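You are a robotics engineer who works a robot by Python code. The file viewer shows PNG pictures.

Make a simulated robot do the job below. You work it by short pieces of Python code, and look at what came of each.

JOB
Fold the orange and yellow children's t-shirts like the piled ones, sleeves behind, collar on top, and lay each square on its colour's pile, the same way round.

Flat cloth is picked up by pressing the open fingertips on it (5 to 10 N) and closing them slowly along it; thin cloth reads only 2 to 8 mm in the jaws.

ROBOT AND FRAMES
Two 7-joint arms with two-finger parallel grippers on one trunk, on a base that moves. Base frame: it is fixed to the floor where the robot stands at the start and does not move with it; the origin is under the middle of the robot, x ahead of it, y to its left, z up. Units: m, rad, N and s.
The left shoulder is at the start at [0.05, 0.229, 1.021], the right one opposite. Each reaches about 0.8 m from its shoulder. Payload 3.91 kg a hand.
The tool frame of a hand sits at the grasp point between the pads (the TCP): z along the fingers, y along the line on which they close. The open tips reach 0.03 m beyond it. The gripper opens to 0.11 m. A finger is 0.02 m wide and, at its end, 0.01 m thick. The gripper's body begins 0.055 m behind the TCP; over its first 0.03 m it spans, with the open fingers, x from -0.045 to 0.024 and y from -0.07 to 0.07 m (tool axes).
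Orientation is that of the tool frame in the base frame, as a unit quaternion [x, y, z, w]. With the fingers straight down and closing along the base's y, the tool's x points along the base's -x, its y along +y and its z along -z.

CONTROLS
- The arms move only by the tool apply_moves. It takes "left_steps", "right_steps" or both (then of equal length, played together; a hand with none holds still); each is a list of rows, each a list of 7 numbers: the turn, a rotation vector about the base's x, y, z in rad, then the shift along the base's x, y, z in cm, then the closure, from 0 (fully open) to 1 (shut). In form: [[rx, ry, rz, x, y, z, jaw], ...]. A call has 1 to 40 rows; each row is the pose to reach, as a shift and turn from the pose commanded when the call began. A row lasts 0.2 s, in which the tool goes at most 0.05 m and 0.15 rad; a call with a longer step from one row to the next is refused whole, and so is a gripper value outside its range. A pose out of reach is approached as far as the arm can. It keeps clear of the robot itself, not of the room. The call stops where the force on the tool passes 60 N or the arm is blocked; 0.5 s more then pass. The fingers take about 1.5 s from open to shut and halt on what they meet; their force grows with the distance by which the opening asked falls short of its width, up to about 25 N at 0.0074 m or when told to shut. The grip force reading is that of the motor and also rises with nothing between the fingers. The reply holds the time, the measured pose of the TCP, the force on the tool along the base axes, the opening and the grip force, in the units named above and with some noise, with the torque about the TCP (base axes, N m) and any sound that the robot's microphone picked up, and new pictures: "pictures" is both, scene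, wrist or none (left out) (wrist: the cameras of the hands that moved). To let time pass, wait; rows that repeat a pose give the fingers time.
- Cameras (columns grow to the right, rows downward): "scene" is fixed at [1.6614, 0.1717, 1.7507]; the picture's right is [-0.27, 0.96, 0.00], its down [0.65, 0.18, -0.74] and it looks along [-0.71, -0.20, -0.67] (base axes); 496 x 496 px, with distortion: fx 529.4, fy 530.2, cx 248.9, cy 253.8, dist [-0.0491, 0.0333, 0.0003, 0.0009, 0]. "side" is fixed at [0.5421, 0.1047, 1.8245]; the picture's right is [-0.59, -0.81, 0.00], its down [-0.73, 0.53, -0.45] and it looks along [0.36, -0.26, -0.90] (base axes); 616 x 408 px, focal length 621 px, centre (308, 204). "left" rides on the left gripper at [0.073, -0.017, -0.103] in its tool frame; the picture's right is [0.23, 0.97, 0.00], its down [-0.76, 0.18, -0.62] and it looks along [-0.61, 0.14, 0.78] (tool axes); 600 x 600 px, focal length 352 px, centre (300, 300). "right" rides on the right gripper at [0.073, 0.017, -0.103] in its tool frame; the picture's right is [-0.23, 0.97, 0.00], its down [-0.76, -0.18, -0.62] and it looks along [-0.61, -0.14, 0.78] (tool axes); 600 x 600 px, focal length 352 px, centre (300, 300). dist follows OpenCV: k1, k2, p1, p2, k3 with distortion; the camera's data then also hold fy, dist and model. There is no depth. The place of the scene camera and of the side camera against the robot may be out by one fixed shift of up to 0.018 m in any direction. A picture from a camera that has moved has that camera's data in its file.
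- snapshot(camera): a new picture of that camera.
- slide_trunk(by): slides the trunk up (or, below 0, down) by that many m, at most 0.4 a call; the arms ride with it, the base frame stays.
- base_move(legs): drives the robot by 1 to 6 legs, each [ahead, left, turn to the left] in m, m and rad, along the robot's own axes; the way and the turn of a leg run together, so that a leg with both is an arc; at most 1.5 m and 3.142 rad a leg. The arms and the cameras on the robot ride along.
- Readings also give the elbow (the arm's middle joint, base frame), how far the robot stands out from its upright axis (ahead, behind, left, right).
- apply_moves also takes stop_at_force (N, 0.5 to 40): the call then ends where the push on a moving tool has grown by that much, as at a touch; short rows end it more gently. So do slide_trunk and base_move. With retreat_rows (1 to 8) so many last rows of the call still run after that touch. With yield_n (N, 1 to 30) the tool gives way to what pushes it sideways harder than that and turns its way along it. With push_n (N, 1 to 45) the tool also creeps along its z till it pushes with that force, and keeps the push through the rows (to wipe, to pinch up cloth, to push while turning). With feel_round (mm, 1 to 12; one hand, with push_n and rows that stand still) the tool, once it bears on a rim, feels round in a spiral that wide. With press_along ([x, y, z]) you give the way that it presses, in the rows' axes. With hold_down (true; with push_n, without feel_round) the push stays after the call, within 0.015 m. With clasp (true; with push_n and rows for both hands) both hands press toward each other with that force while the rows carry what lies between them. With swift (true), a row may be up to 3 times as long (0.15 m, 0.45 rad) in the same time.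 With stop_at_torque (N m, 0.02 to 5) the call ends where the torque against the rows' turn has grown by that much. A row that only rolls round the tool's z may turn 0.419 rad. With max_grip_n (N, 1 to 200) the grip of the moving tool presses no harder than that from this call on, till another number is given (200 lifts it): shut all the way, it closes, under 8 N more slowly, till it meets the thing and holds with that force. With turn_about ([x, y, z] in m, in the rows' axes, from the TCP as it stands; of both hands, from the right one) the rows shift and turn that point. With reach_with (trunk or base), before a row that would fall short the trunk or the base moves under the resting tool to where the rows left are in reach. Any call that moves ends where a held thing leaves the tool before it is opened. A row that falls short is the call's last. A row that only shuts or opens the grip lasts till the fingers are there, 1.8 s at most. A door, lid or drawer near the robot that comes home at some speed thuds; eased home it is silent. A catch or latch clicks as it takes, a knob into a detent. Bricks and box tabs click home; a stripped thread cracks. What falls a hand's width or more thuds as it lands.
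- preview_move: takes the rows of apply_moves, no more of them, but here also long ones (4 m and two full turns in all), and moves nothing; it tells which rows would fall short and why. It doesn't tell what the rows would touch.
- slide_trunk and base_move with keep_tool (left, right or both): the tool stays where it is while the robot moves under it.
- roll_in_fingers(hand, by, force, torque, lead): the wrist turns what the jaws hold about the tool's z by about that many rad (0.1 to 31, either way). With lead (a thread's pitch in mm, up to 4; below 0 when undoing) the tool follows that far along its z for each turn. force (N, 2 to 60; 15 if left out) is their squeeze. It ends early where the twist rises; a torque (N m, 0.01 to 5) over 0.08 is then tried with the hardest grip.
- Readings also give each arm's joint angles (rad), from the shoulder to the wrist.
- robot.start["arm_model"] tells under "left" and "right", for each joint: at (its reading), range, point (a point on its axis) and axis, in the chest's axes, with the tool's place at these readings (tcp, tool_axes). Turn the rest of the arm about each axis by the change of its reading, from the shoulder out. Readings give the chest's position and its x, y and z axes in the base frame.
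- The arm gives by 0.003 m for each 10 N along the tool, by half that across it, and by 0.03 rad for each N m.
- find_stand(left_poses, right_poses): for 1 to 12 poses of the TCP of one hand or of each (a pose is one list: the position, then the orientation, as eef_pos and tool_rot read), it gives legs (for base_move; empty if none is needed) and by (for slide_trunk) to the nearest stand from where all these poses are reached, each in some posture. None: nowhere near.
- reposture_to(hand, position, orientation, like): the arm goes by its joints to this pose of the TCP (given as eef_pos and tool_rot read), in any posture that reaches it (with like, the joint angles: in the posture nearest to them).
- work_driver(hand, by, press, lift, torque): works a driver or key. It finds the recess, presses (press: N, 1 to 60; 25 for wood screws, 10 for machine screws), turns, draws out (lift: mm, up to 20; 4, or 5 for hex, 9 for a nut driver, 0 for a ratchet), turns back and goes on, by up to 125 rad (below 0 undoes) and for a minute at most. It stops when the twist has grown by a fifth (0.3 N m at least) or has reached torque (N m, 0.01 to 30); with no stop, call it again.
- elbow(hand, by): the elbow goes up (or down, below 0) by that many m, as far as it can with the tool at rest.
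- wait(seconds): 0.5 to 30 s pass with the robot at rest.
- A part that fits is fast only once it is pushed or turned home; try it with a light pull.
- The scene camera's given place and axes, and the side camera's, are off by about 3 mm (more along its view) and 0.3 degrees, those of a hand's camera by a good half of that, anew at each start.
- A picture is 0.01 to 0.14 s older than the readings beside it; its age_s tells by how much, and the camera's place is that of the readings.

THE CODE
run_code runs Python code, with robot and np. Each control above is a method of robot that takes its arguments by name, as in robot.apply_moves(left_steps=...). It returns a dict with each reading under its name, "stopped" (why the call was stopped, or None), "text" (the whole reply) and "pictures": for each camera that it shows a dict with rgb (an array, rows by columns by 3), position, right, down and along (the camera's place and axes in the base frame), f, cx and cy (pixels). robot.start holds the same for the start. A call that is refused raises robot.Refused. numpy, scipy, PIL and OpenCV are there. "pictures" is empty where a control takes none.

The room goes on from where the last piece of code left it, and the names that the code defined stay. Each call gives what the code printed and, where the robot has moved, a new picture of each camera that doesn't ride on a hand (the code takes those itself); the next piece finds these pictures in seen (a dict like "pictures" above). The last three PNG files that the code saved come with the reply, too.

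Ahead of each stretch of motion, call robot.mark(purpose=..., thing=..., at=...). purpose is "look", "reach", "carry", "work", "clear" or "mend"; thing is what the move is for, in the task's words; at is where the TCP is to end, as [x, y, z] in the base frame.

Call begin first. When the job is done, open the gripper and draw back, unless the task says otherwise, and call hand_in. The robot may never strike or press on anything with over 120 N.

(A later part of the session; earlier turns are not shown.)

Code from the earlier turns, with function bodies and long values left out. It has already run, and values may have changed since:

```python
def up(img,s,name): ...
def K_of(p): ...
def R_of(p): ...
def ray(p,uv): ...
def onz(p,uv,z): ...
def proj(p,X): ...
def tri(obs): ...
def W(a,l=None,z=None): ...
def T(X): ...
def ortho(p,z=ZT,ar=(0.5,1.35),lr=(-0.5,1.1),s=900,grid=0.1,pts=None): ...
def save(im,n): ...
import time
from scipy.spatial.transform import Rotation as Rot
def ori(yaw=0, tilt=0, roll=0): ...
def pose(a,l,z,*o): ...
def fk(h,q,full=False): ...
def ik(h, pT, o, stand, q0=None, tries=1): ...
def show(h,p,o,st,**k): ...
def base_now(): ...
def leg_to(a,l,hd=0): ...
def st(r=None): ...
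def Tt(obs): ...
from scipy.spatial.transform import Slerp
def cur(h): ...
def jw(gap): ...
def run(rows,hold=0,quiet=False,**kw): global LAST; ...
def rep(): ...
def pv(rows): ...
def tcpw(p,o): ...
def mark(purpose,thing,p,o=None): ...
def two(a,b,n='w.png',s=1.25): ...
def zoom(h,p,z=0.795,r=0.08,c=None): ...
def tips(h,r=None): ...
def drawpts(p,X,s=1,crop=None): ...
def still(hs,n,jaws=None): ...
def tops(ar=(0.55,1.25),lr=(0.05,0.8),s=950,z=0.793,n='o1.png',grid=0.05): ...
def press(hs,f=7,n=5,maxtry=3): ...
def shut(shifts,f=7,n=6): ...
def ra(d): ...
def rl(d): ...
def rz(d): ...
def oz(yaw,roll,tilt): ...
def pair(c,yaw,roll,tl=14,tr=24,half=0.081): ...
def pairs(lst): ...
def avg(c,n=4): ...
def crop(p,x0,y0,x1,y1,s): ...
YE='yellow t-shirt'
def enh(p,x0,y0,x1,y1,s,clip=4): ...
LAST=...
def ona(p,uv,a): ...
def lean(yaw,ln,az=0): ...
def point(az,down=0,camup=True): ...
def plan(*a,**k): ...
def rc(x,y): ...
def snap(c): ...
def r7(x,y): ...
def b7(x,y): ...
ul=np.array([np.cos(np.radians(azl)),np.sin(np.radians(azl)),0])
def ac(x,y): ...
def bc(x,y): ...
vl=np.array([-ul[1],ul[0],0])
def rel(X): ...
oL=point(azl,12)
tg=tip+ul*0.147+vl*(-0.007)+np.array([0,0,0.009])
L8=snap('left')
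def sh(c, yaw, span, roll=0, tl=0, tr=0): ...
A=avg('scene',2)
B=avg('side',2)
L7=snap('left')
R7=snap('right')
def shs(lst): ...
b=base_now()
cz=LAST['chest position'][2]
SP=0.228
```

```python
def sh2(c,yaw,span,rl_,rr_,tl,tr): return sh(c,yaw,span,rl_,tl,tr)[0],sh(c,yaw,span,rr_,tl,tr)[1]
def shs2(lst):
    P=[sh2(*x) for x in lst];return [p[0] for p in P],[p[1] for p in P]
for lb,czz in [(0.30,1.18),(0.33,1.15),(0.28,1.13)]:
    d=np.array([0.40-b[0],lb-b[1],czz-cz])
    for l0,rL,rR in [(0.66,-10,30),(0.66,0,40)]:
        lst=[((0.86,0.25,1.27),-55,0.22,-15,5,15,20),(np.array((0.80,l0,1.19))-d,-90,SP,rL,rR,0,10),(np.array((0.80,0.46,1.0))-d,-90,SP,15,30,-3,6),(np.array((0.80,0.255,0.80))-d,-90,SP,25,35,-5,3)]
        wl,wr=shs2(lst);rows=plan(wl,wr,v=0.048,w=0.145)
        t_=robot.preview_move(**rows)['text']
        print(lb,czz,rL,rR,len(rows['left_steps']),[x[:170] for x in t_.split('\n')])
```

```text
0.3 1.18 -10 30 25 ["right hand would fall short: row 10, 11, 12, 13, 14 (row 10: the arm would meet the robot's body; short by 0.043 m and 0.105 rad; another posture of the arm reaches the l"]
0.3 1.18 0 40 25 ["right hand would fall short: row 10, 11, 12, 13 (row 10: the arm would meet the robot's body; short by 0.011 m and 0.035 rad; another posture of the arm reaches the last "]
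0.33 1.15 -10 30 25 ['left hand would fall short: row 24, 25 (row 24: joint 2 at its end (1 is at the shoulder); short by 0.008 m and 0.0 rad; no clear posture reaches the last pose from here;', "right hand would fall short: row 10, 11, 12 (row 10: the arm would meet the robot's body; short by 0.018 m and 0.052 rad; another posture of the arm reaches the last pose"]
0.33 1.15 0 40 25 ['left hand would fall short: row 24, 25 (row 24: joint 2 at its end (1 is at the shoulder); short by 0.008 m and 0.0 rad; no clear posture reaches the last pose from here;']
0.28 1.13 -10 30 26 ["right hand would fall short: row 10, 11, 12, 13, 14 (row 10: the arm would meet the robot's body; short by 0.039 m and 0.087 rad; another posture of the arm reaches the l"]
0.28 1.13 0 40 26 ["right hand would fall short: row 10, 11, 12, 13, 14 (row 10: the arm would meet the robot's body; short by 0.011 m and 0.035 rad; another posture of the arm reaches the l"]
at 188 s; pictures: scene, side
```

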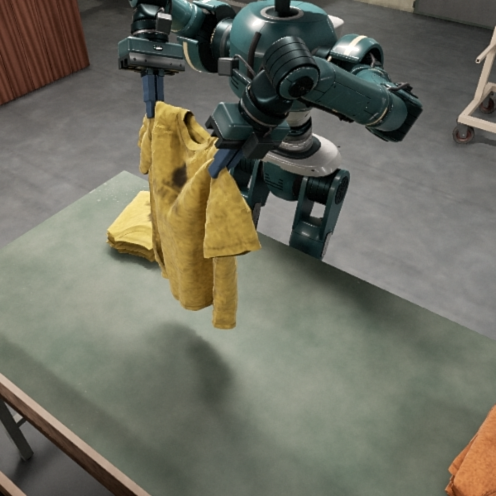

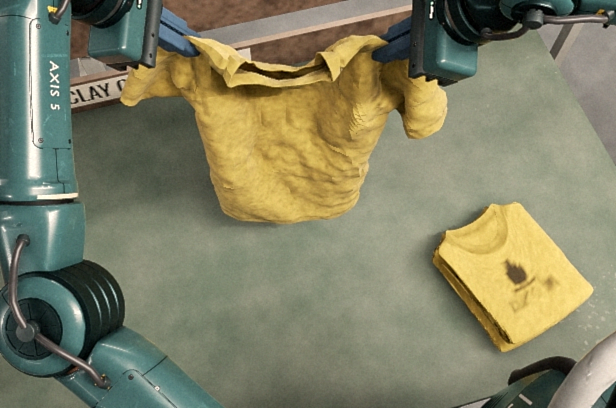

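```python
lb,czz=0.35,1.15
d=np.array([0.395-b[0],lb-b[1],czz-cz])
lst=[((0.86,0.25,1.27),-55,0.22,-15,5,15,20),(np.array((0.81,0.66,1.205))-d,-90,0.225,0,38,0,10)]
wl,wr=shs2(lst);rows=plan(wl,wr,v=0.032,w=0.11);r=pv(rows)
mark('work',YE,(0.92,0.28,0.80))
if 'every row' in r['text']:
    run(rows)
    A=avg('scene',2);B=avg('side',2);L7=snap('left');R7=snap('right');two(L7,R7)
    save(np.hstack([crop(A,170,70,400,340,3.3),crop(B,60,100,290,370,3.3)]),'b.png')
```

```text
rows 16 preview: every row is in reach
t 191.2 stopped: None base [ 0.38   0.033 -0.706] cz 1.2297
  left tip [0.9078 0.3443 1.2836] F [-0.3 -0.1 -0.5] gap 0.0025 gf 25.5 q [ 2.16  0.65 -1.71  1.   -1.27  2.01 -2.74]
  right tip [0.6826 0.3444 1.2842] F [-0.3 -0.3 -0.8] gap 0.0025 gf 24.8 q [ 2.62 -0.32 -1.81  1.29 -0.52  0.75  1.48]
  > left joints allow a turn about the tool's z of: [0.175, -5.934]
  > right joints allow a turn about the tool's z of: [0.175, -4.712]
at 193 s; pictures: scene, side, w.png, b.png
```

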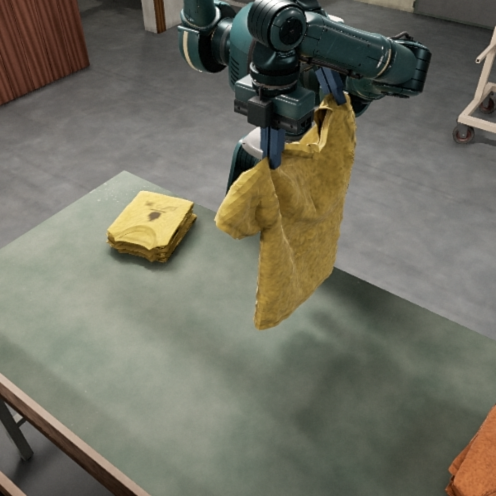

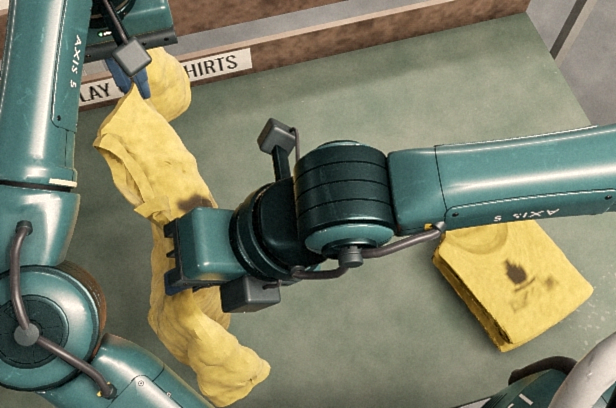

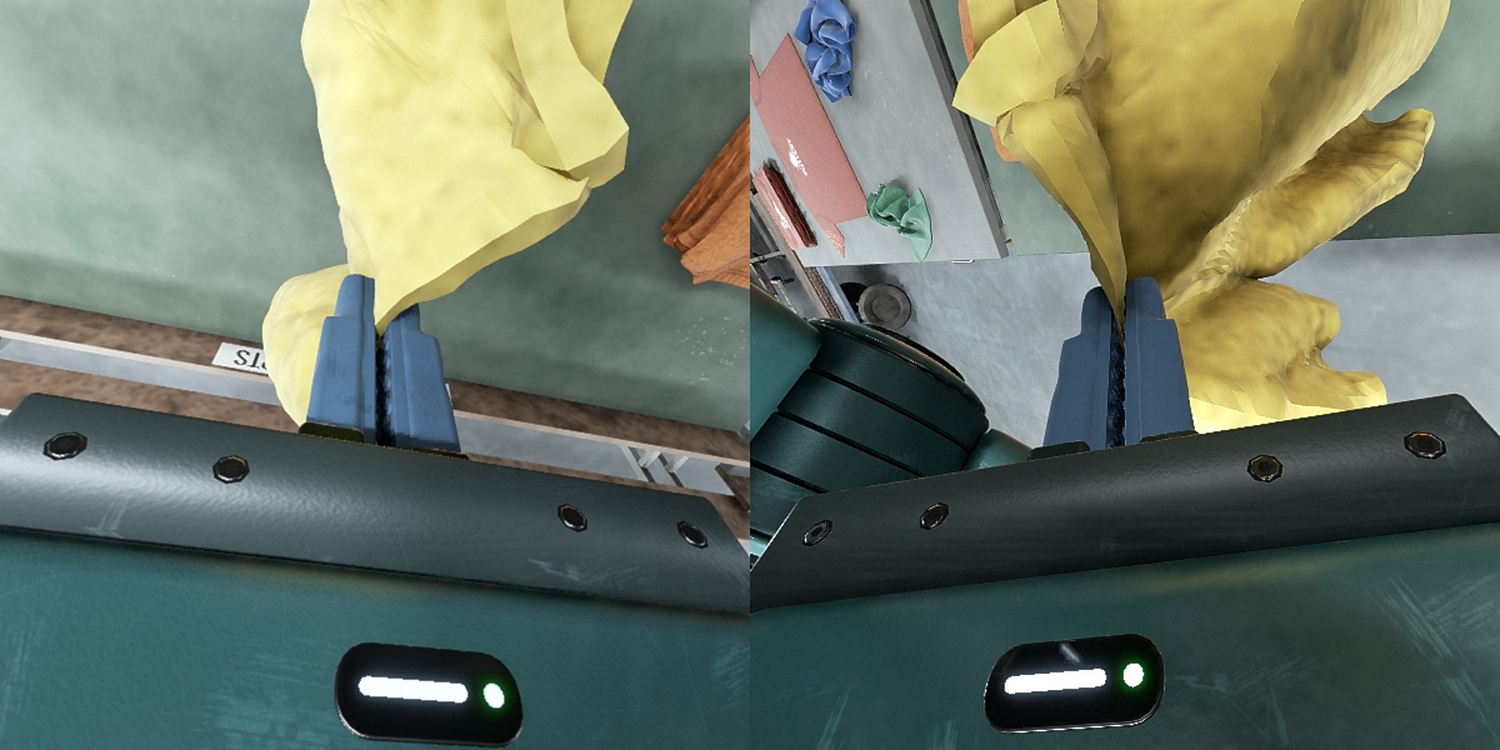

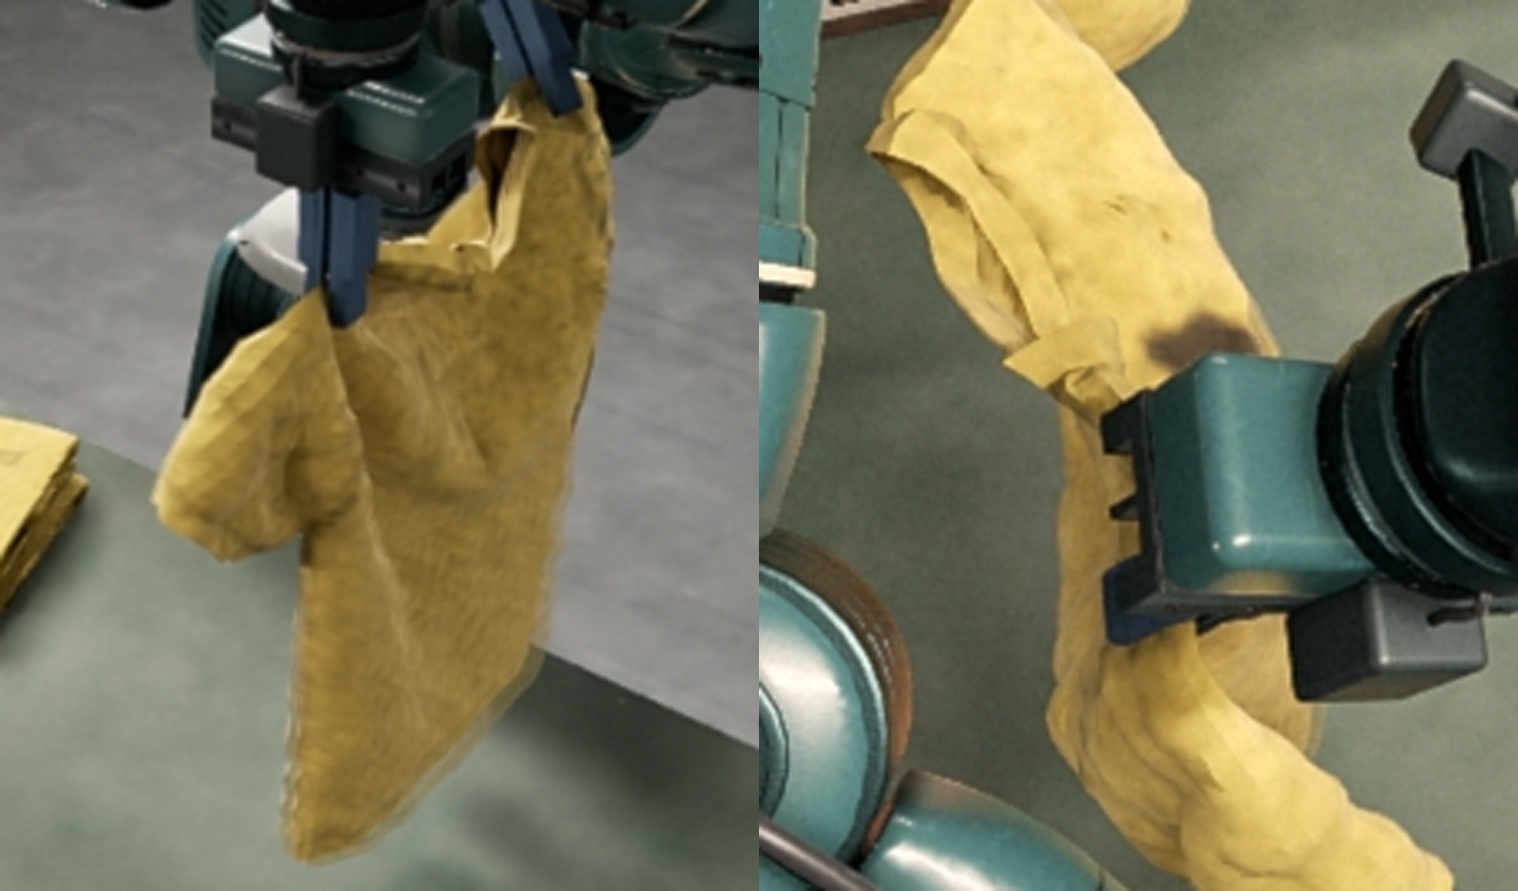

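```python
print(ona(A,[(261,330)],0.93),ona(A,[(261,330)],0.90),ona(A,[(333,272)],0.68))
LAST=robot.base_move(legs=[leg_to(0.395,0.35,0)]);rep()
LAST=robot.slide_trunk(by=-0.07);rep()
A=avg('scene',2);B=avg('side',2)
save(crop(A,290,130,496,440,3),'b.png')
```

```text
[[0.93  0.351 0.903]] [[0.9   0.331 0.86 ]] [[0.68  0.38  0.885]]
t 197.6 stopped: None base [ 0.393  0.356 -0.018] cz 1.2299
  left tip [0.9196 0.6713 1.2838] F [-0.5 -0.8 -0.3] gap 0.0025 gf 25.0 q [ 2.16  0.65 -1.71  1.01 -1.28  2.   -2.73]
  right tip [0.6945 0.6687 1.2843] F [-0.4 -0.3 -0.7] gap 0.0025 gf 24.5 q [ 2.62 -0.31 -1.81  1.29 -0.52  0.75  1.48]
t 199.3 stopped: None base [ 0.393  0.356 -0.018] cz 1.1601
  left tip [0.9194 0.6714 1.2151] F [-0.8 -0.3 -0.4] gap 0.0025 gf 25.1 q [ 2.17  0.65 -1.71  1.   -1.27  2.   -2.74]
  right tip [0.6943 0.6686 1.2154] F [-0.6 -0.4 -0.7] gap 0.0025 gf 25.2 q [ 2.62 -0.31 -1.81  1.29 -0.51  0.76  1.47]
at 200 s; pictures: scene, side, b.png
```

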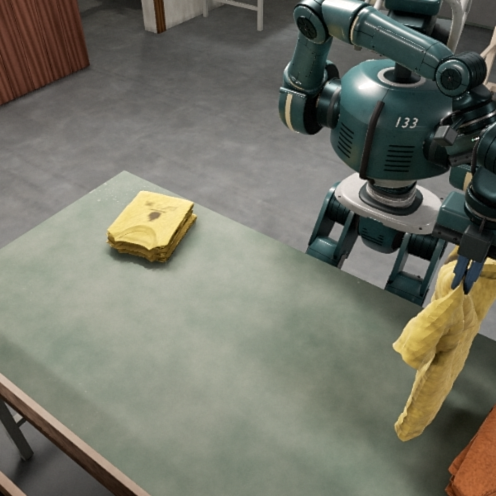

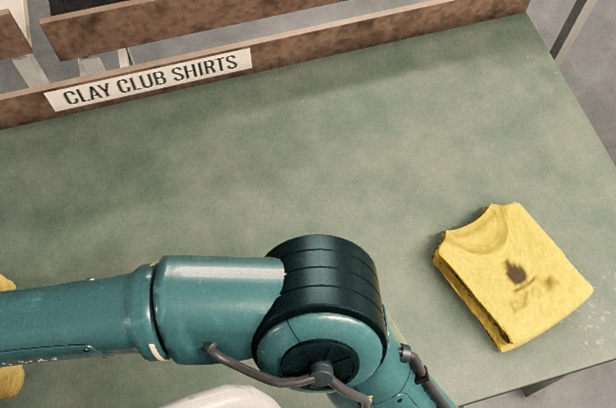

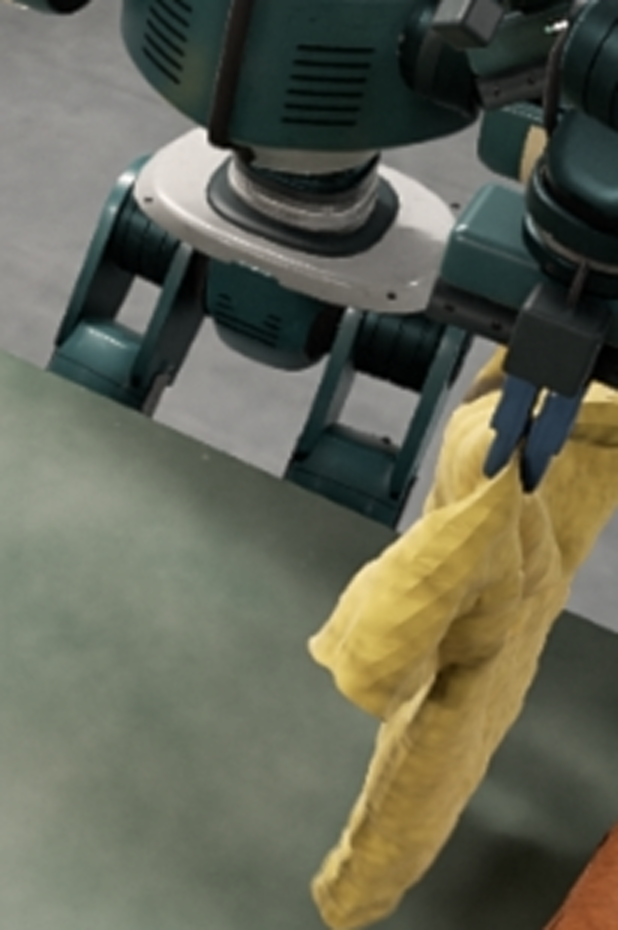

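```python
lst=[((0.81,0.655,1.172),-90,0.235,0,38,0,10),((0.81,0.58,1.128),-90,0.238,6,34,0,9),((0.81,0.45,1.0),-90,0.24,15,30,-2,7),((0.81,0.38,0.925),-90,0.24,20,32,-3,6)]
wl,wr=shs2(lst);rows=plan(wl,wr,v=0.035,w=0.11);r=pv(rows)
if 'every row' in r['text']:
    run(rows)
    L7=snap('left');R7=snap('right');two(L7,R7);A,B=tops(ar=(0.5,1.15),lr=(0.05,0.8),z=0.781)
    save(crop(A,200,230,460,450,4),'b.png')
```

```text
rows 14 preview: every row is in reach
t 203.7 stopped: None base [ 0.393  0.356 -0.018] cz 1.1601
  left tip [0.9302 0.3804 0.9235] F [-0.8  0.   0.1] gap 0.0025 gf 24.8 q [ 1.72 -0.07 -1.96  1.03 -1.45  1.59 -2.09]
  right tip [0.6905 0.3795 0.9234] F [-0.4 -0.1 -0.5] gap 0.0025 gf 24.8 q [ 2.44 -0.03 -2.56  2.38 -0.51 -0.23  0.97]
  > left joints allow a turn about the tool's z of: [0.873, -5.236]
  > right joints allow a turn about the tool's z of: [4.189, -4.014]
at 205 s; pictures: scene, side, w.png, o1.png, b.png
```

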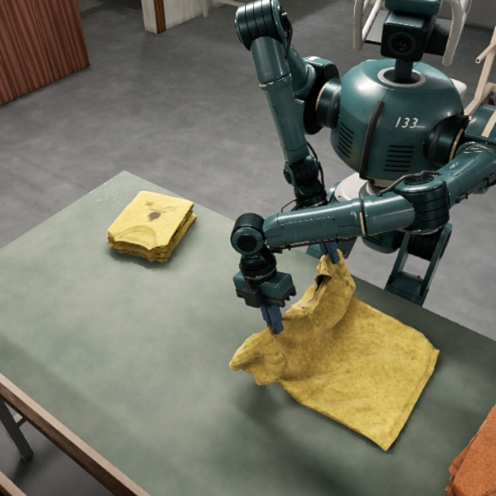

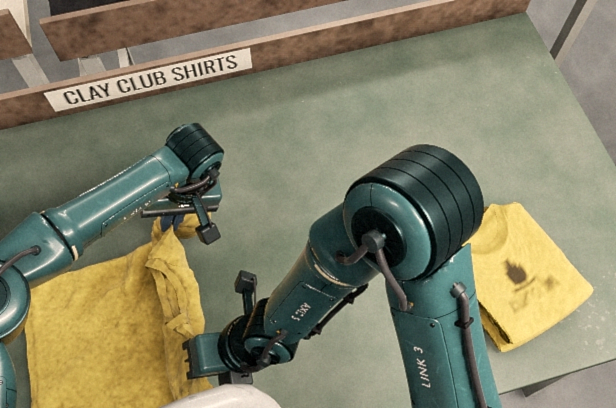

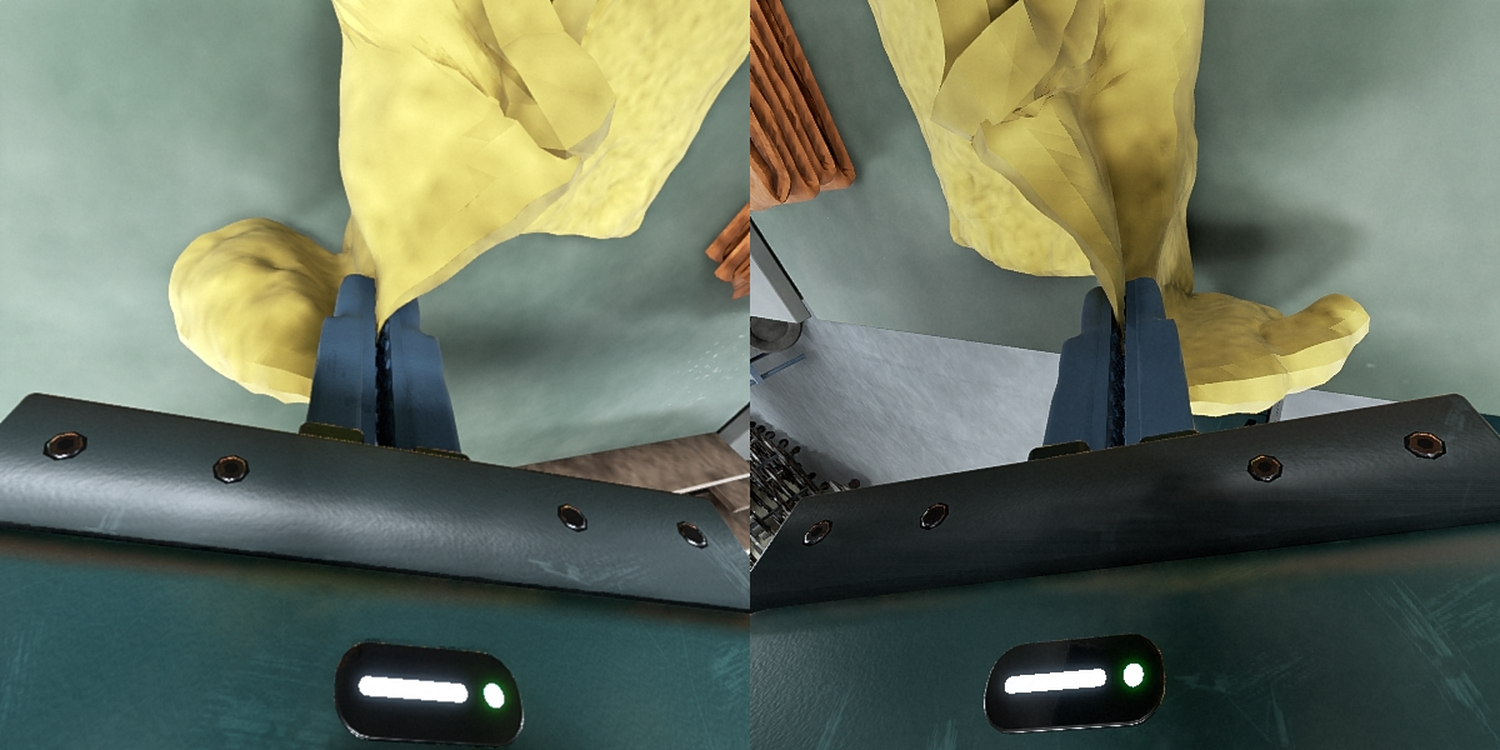

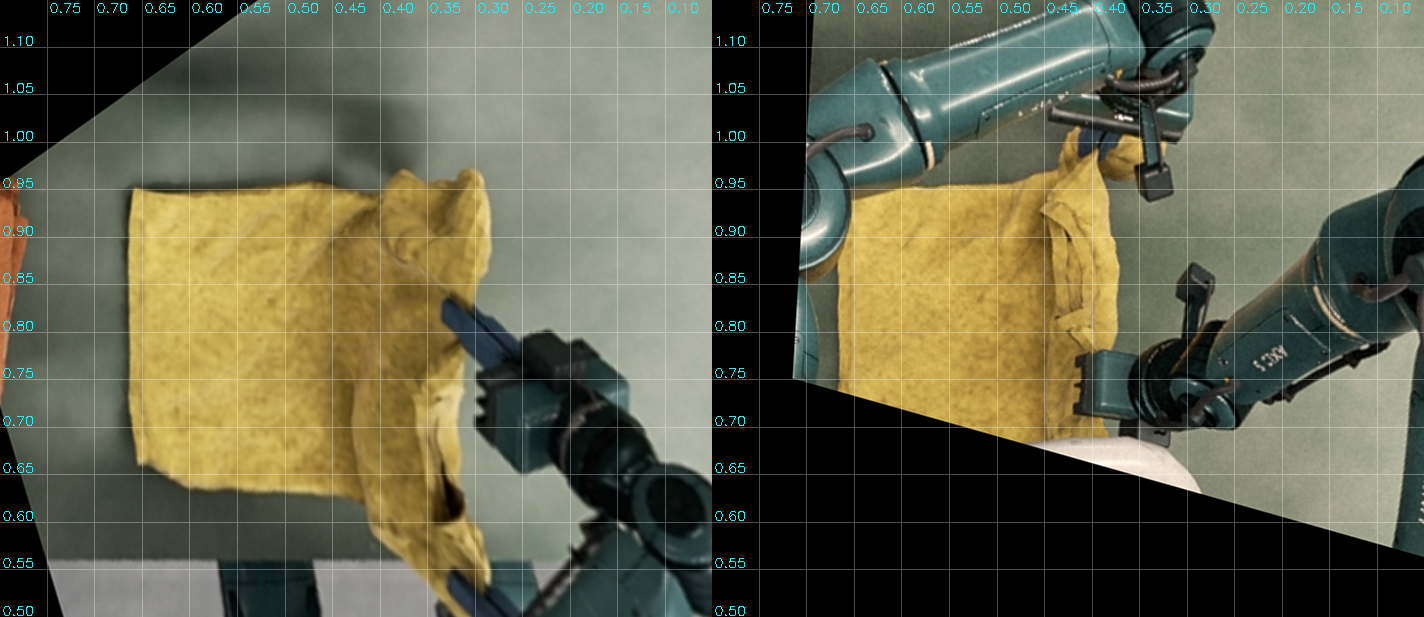

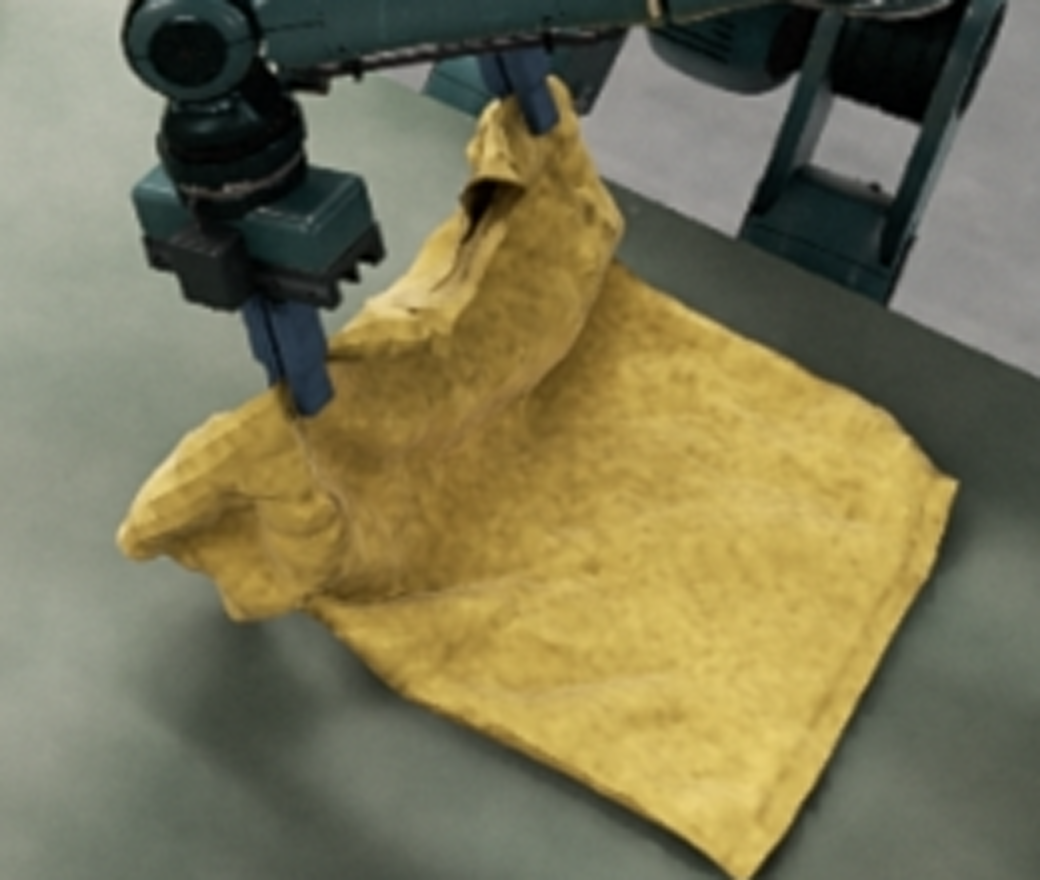

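```python
oL=rz(38)*sh((0,0,0),-90,0.2,20,3,0)[0][1];oR=rz(-38)*sh((0,0,0),-90,0.2,25,0,8)[1][1]
rows=plan([((0.930,0.355,0.905),oL,1)],[((0.690,0.355,0.905),oR,1)],v=0.02,w=0.11);r=pv(rows)
if 'every row' in r['text']:
    run(rows)
    L7=snap('left');R7=snap('right');two(L7,R7);A=snap('scene')
    save(crop(A,200,230,460,450,4),'b.png')
```

```text
rows 8 preview: every row is in reach
t 207.2 stopped: None base [ 0.393  0.356 -0.018] cz 1.1597
  left tip [0.9299 0.3547 0.9053] F [0.1 0.9 0.1] gap 0.0025 gf 24.9 q [ 1.52 -0.39 -1.93  0.19 -1.31  1.81 -1.89]
  right tip [0.6896 0.3554 0.9056] F [-0.3 -0.1 -0.3] gap 0.0025 gf 24.9 q [ 2.6  -0.35 -2.41  2.45  0.48 -0.44  0.96]
  > left joints allow a turn about the tool's z of: [1.047, -4.887]
  > right joints allow a turn about the tool's z of: [3.84, -0.175]
at 207 s; pictures: scene, side, w.png, b.png
```

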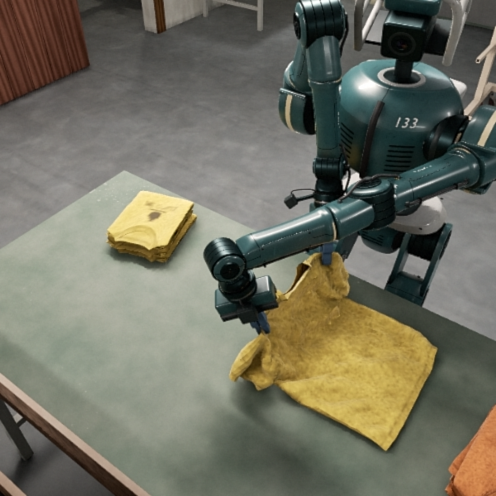

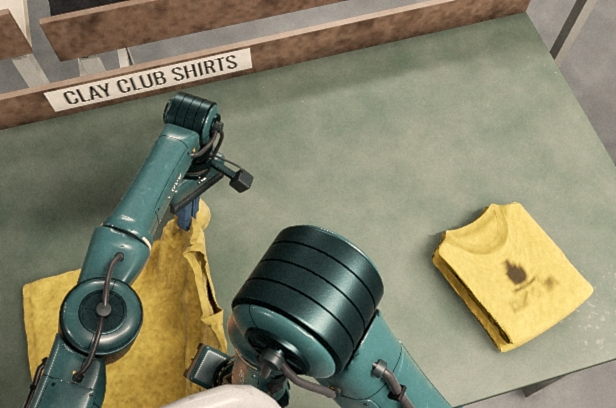

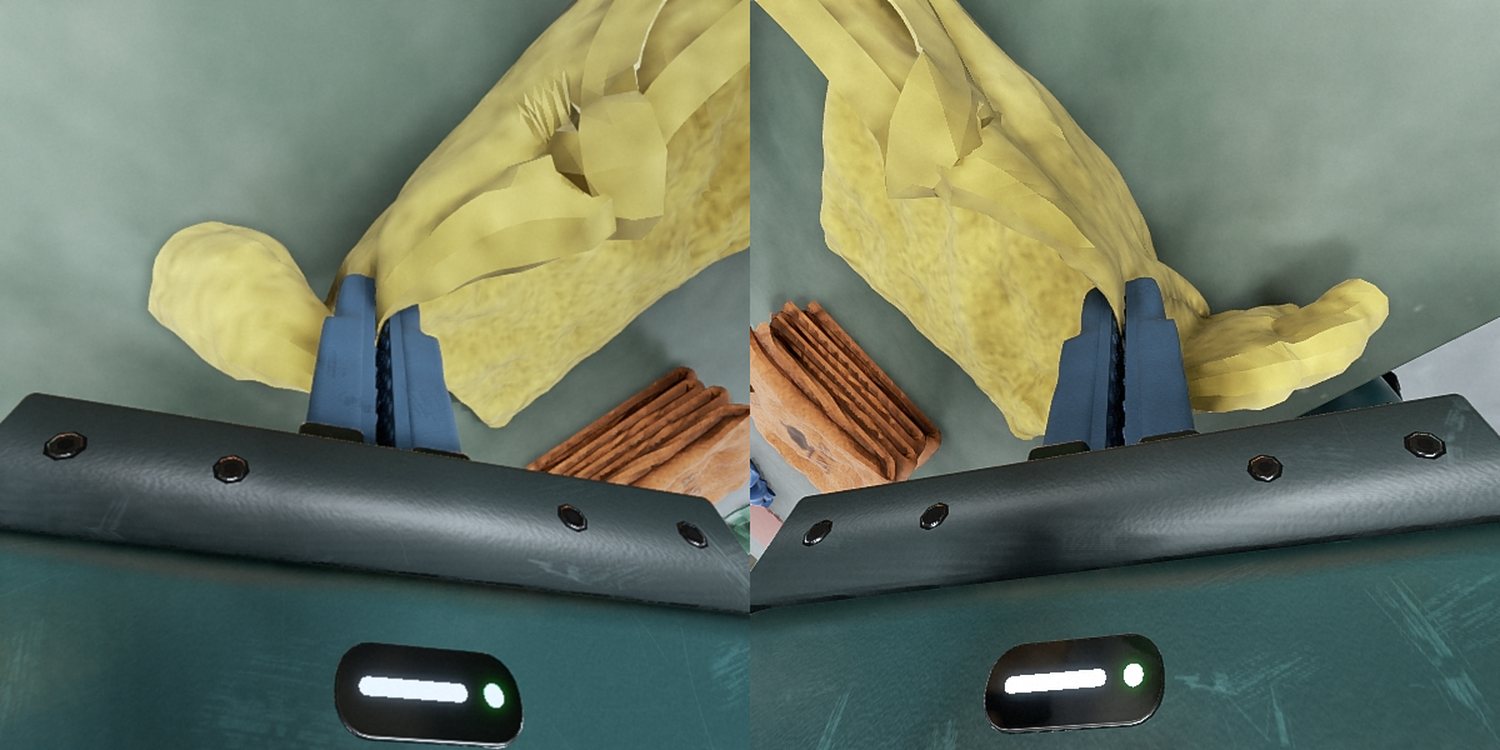

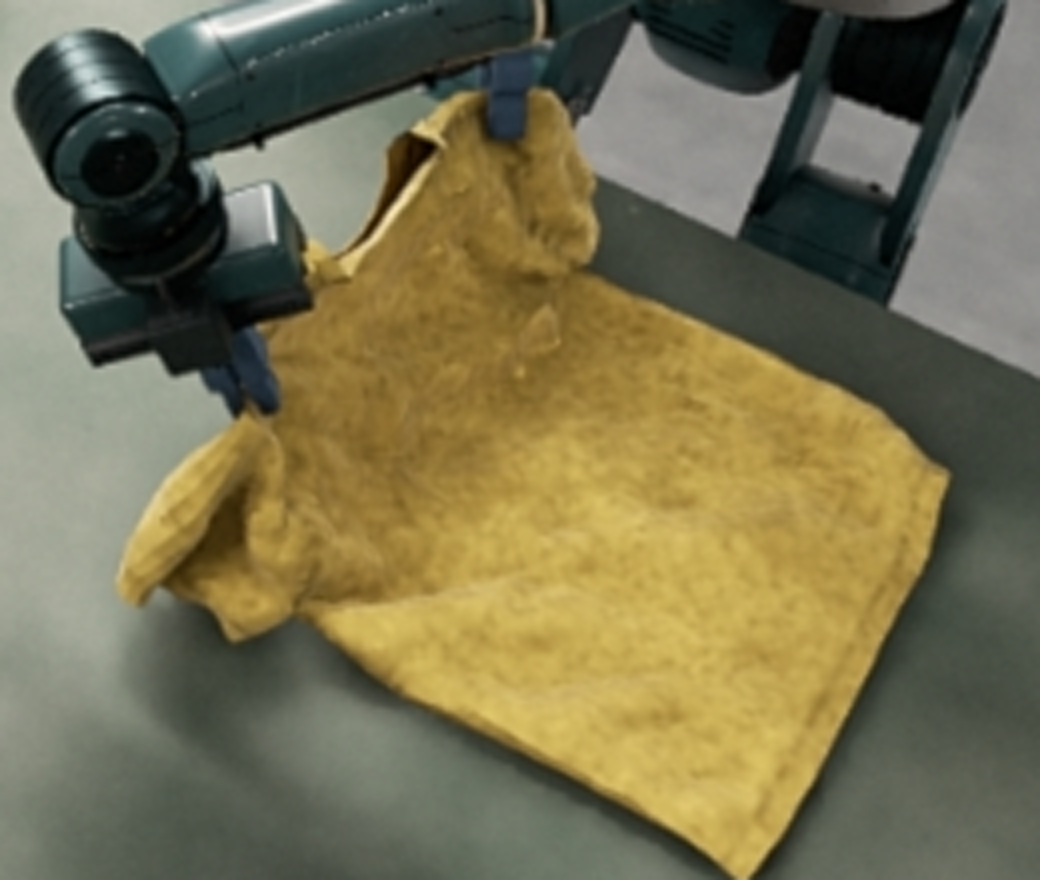

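```python
B=snap('side')
print('far tip',Tt([(A,(200+130/4,230+600/4)),(L7,(185/1.25,232/1.25))]))
print('far low',np.round(T(onz(A,(200+238/4,230+640/4),0.80)),3),np.round(T(onz(A,(200+238/4,230+640/4),0.82)),3))
for z in [0.80,0.82,0.84,0.86]: print(z,np.round(T(onz(R7,[(630/1.25,290/1.25),(500/1.25,400/1.25)],z)),3).tolist(),np.round(T(onz(L7,[(185/1.25,232/1.25),(155/1.25,300/1.25)],z)),3).tolist())
save(np.hstack([ortho(L7,0.83,(0.8,1.1),(0.15,0.45),2300,0.05,[cur('left')[0]]),ortho(R7,0.83,(0.52,0.82),(0.15,0.45),2300,0.05,[cur('right')[0]])[:689]]) if False else np.hstack([zoom('left',L7,0.83,0.15),zoom('right',R7,0.83,0.15)]),'z.png')
```

```text
far tip (array([0.9912, 0.3262, 0.7805]), [array([ 1.8, -0.1]), array([-6.4, -0.4])])
far low [0.991 0.391 0.8  ] [1.002 0.399 0.82 ]
0.8 [[0.607, 0.324, 0.8], [0.592, 0.422, 0.8]] [[0.983, 0.324, 0.8], [1.022, 0.336, 0.8]]
0.82 [[0.614, 0.319, 0.82], [0.6, 0.408, 0.82]] [[0.977, 0.319, 0.82], [1.013, 0.329, 0.82]]
0.84 [[0.621, 0.313, 0.84], [0.608, 0.394, 0.84]] [[0.971, 0.313, 0.84], [1.004, 0.323, 0.84]]
0.86 [[0.628, 0.308, 0.86], [0.616, 0.38, 0.86]] [[0.966, 0.308, 0.86], [0.995, 0.317, 0.86]]
at 207 s; pictures: z.png
```

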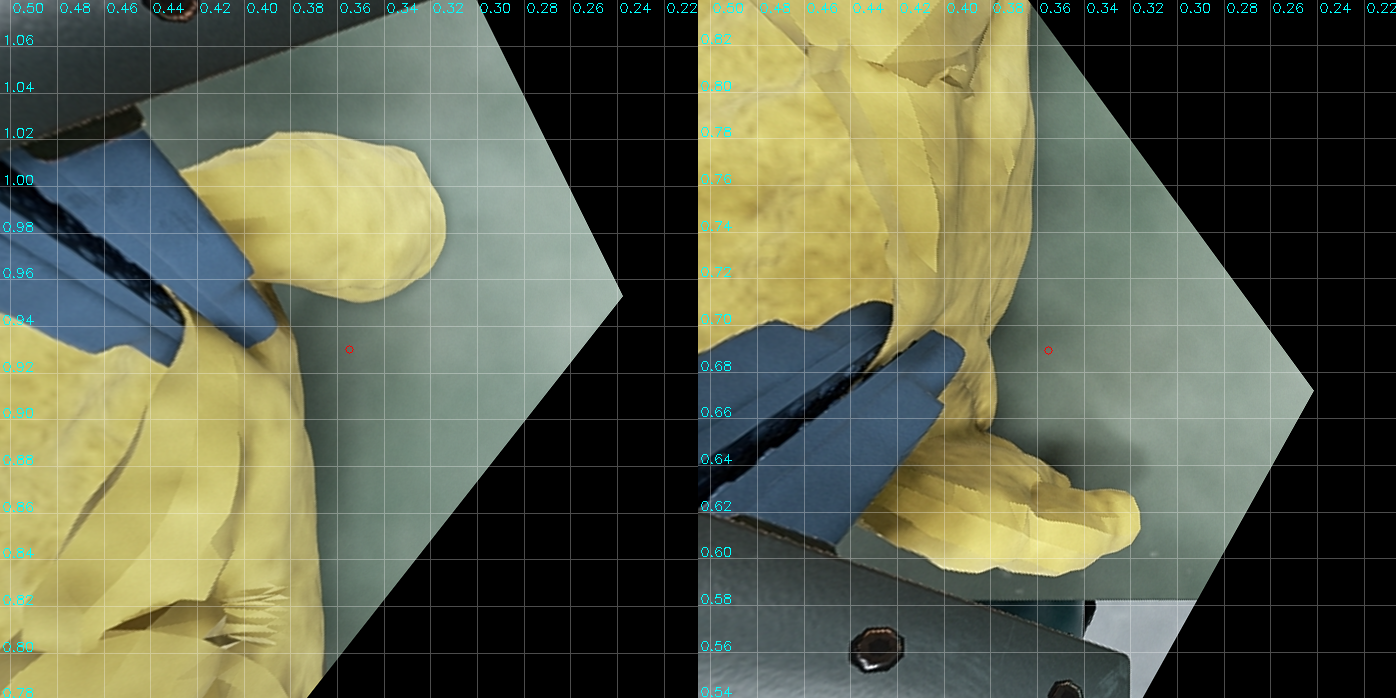

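```python
LAST=robot.base_move(legs=[leg_to(0.395,0.21,0)],keep_tool='both');rep()
LAST=robot.slide_trunk(by=-0.08,keep_tool='both');rep()
for roL,tlL in [(30,0),(25,-4),(20,-8)]:
    oL2=rz(25)*sh((0,0,0),-90,0.2,roL,tlL,0)[0][1];oR2=rz(-28)*sh((0,0,0),-90,0.2,38,0,0)[1][1]
    wl=[((0.930,0.30,0.868),Slerp([0,1],Rot.concatenate([oL,oL2]))(0.4),1),((0.930,0.25,0.822),oL2,1),((0.930,0.215,0.798),oL2,1)]
    wr=[((0.690,0.30,0.868),Slerp([0,1],Rot.concatenate([oR,oR2]))(0.4),1),((0.690,0.25,0.822),oR2,1),((0.690,0.215,0.797),oR2,1)]
    rows=plan(wl,wr,v=0.025,w=0.11);r=pv(rows)
    if 'every row' in r['text']: run(rows);break
L7=snap('left');R7=snap('right');two(L7,R7);A,B=tops(ar=(0.5,1.15),lr=(0.05,0.8),z=0.781)
save(crop(A,150,210,430,440,4),'b.png')
```

```text
t 208.8 stopped: None base [0.397 0.346 0.096] cz 1.1598
  left tip [0.9294 0.3553 0.9053] F [-0.2  0.5  0. ] gap 0.0025 gf 25.7 q [ 1.56 -0.27 -1.92  0.41 -1.3   1.78 -1.81]
  right tip [0.6894 0.356  0.9053] F [-0.4 -0.6 -0.4] gap 0.0025 gf 25.1 q [ 2.62 -0.38 -2.38  2.42  0.52 -0.41  0.96]
  > cut short: leg 1
t 210.3 stopped: None base [0.397 0.346 0.096] cz 1.1352
  left tip [0.9295 0.3551 0.906 ] F [0.1 0.6 0.2] gap 0.0025 gf 25.6 q [ 1.61 -0.26 -1.89  0.44 -1.28  1.82 -1.79]
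  right tip [0.6892 0.3554 0.9059] F [-0.2 -0.3 -0.4] gap 0.0025 gf 25.4 q [ 2.74 -0.34 -2.35  2.44  0.56 -0.31  0.95]
  > right hand out of reach, approached as far as the arm can: row 1
rows 9 preview: left hand would fall short: row 2, 3, 4, 5, 6, 7, 8, 9 (row 2: joint 2 at its end (1 is at the shoulder); short by 0.022 m and 0.035 rad; no clear posture reaches the last pose from here; it does with the base 0.141 m ahead and -0.141 to the left; with reach_with the robot looks for a place from which the rows are in reach)
right hand would fall short: row 3, 4, 5, 6, 7, 8, 9 (row 3: joint 4 at its end (1 is at the shoulder); short by 0.026 m and 0.052 rad; another posture of the arm reaches the last pose; with reach_with the robot looks for a place from which the rows are in reach)
rows 9 preview: left hand would fall short: row 2, 3, 4, 5, 6, 7, 8, 9 (row 2: joint 2 at its end (1 is at the shoulder); short by 0.016 m and 0.017 rad; no clear posture reaches the last pose from here; it does with the base 0.141 m ahead and -0.141 to the left; with reach_with the robot looks for a place from which the rows are in reach)
right hand would fall short: row 3, 4, 5, 6, 7, 8, 9 (row 3: joint 4 at its end (1 is at the shoulder); short by 0.026 m and 0.052 rad; another posture of the arm reaches the last pose; with reach_with the robot looks for a place from which the rows are in reach)
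rows 9 preview: left hand would fall short: row 3, 4, 5, 6, 7, 8, 9 (row 3: joint 2 at its end (1 is at the shoulder); short by 0.025 m and 0.052 rad; no clear posture reaches the last pose from here; it does with the base 0.071 m ahead and -0.071 to the left and the trunk moved by -0.15; with reach_with the robot looks for a place from which the rows are in reach)
right hand would fall short: row 3, 4, 5, 6, 7, 8, 9 (row 3: joint 4 at its end (1 is at the shoulder); short by 0.026 m and 0.052 rad; another posture of the arm reaches the last pose; with reach_with the robot looks for a place from which the rows are in reach)
at 211 s; pictures: scene, side, w.png, o1.png, b.png
```

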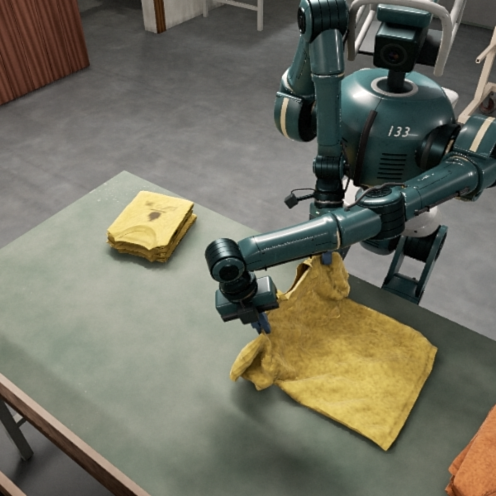

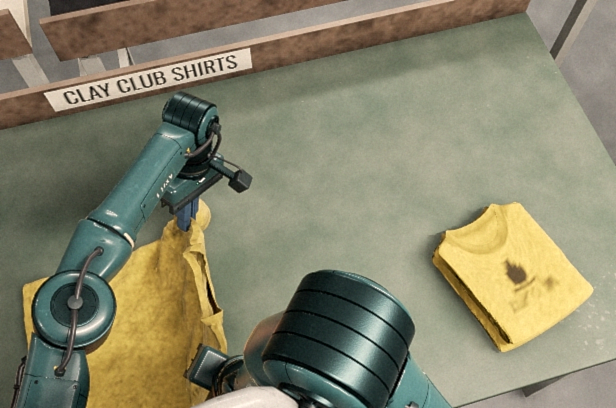

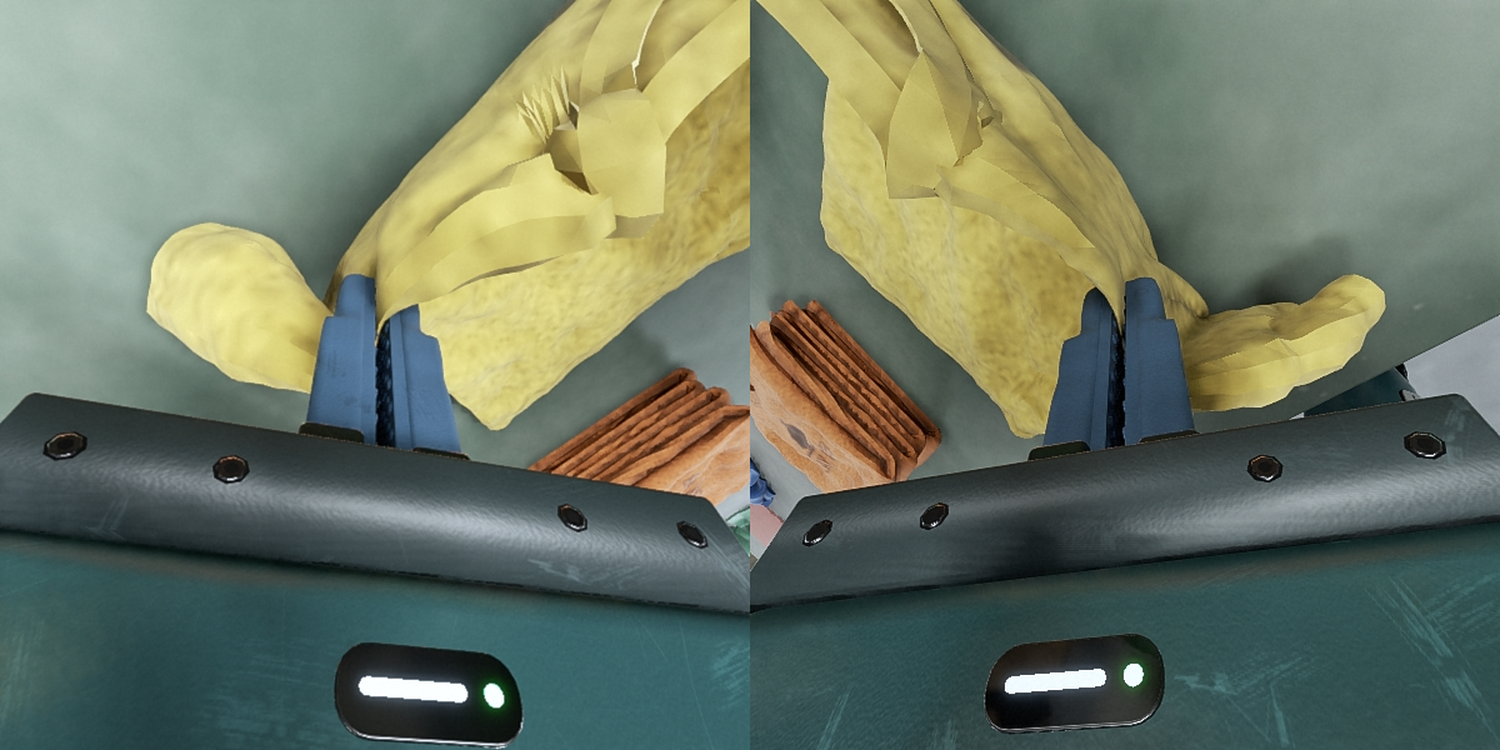

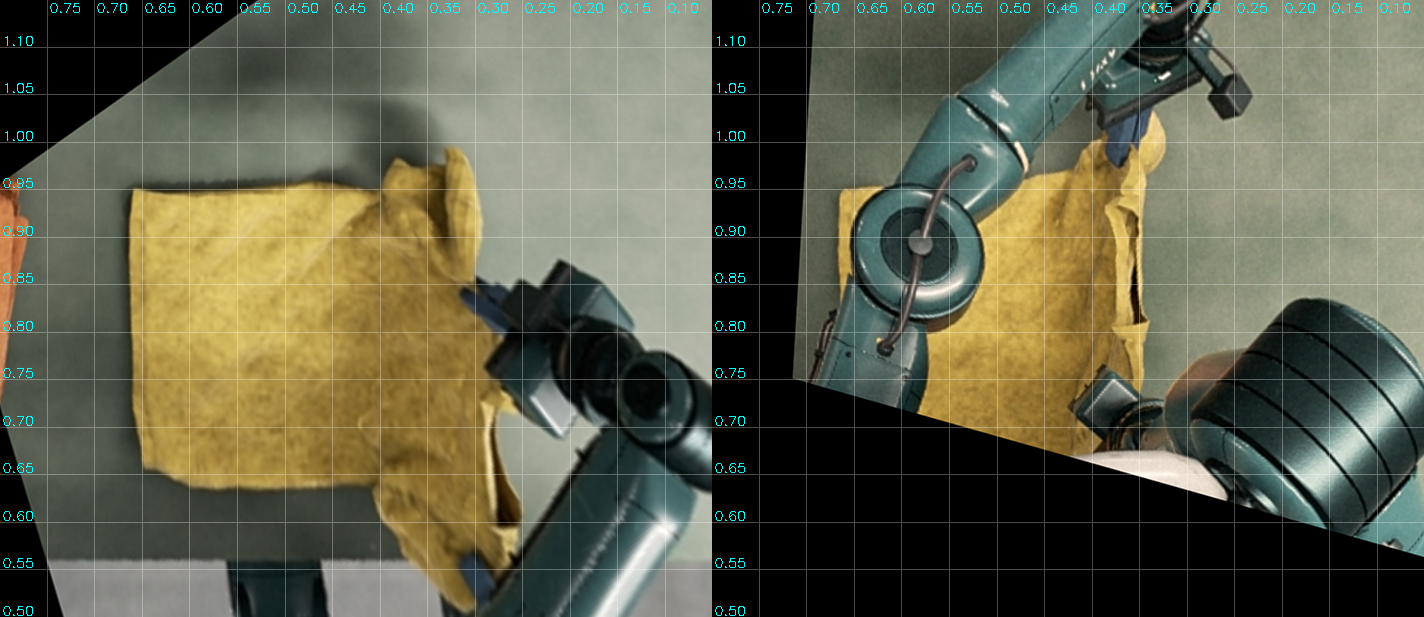

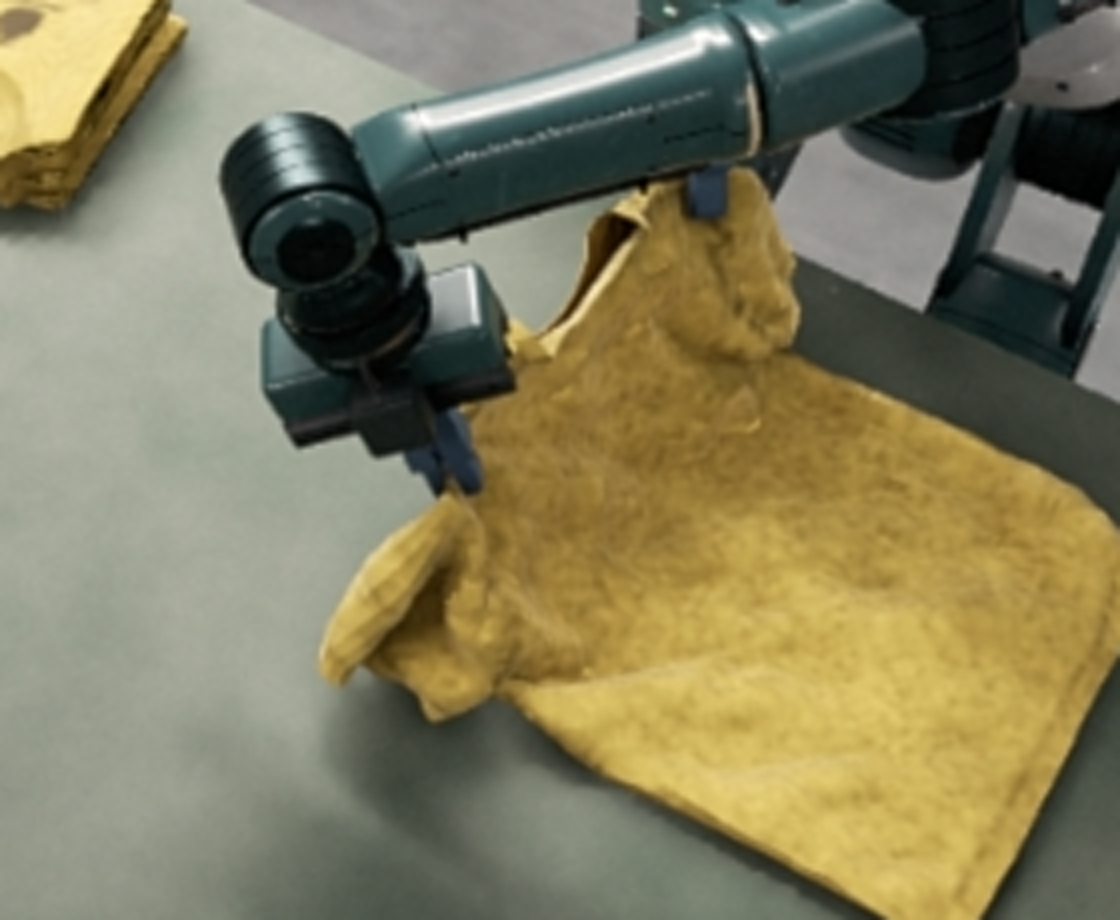

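```python
print(cur('left')[0],cur('right')[0],base_now())
save(snap('scene')['rgb'],'s.png') if False else None
```

```text
[0.92946499 0.35508645 0.90597576] [0.68915404 0.3553993  0.90591116] [0.39674906 0.34583919 0.09647717]
at 211 s; pictures: none, as the robot has not moved
```

```python
a=snap('scene');b=snap('side')
up(np.hstack([a['rgb'],np.pad(b['rgb'],((0,88),(0,0),(0,0)))]),1.6,'f.png')
two(snap('left'),snap('right'))
tops((0.5,1.15),(-0.35,0.8),z=0.781)
```

```text
at 211 s; pictures: f.png, w.png
```

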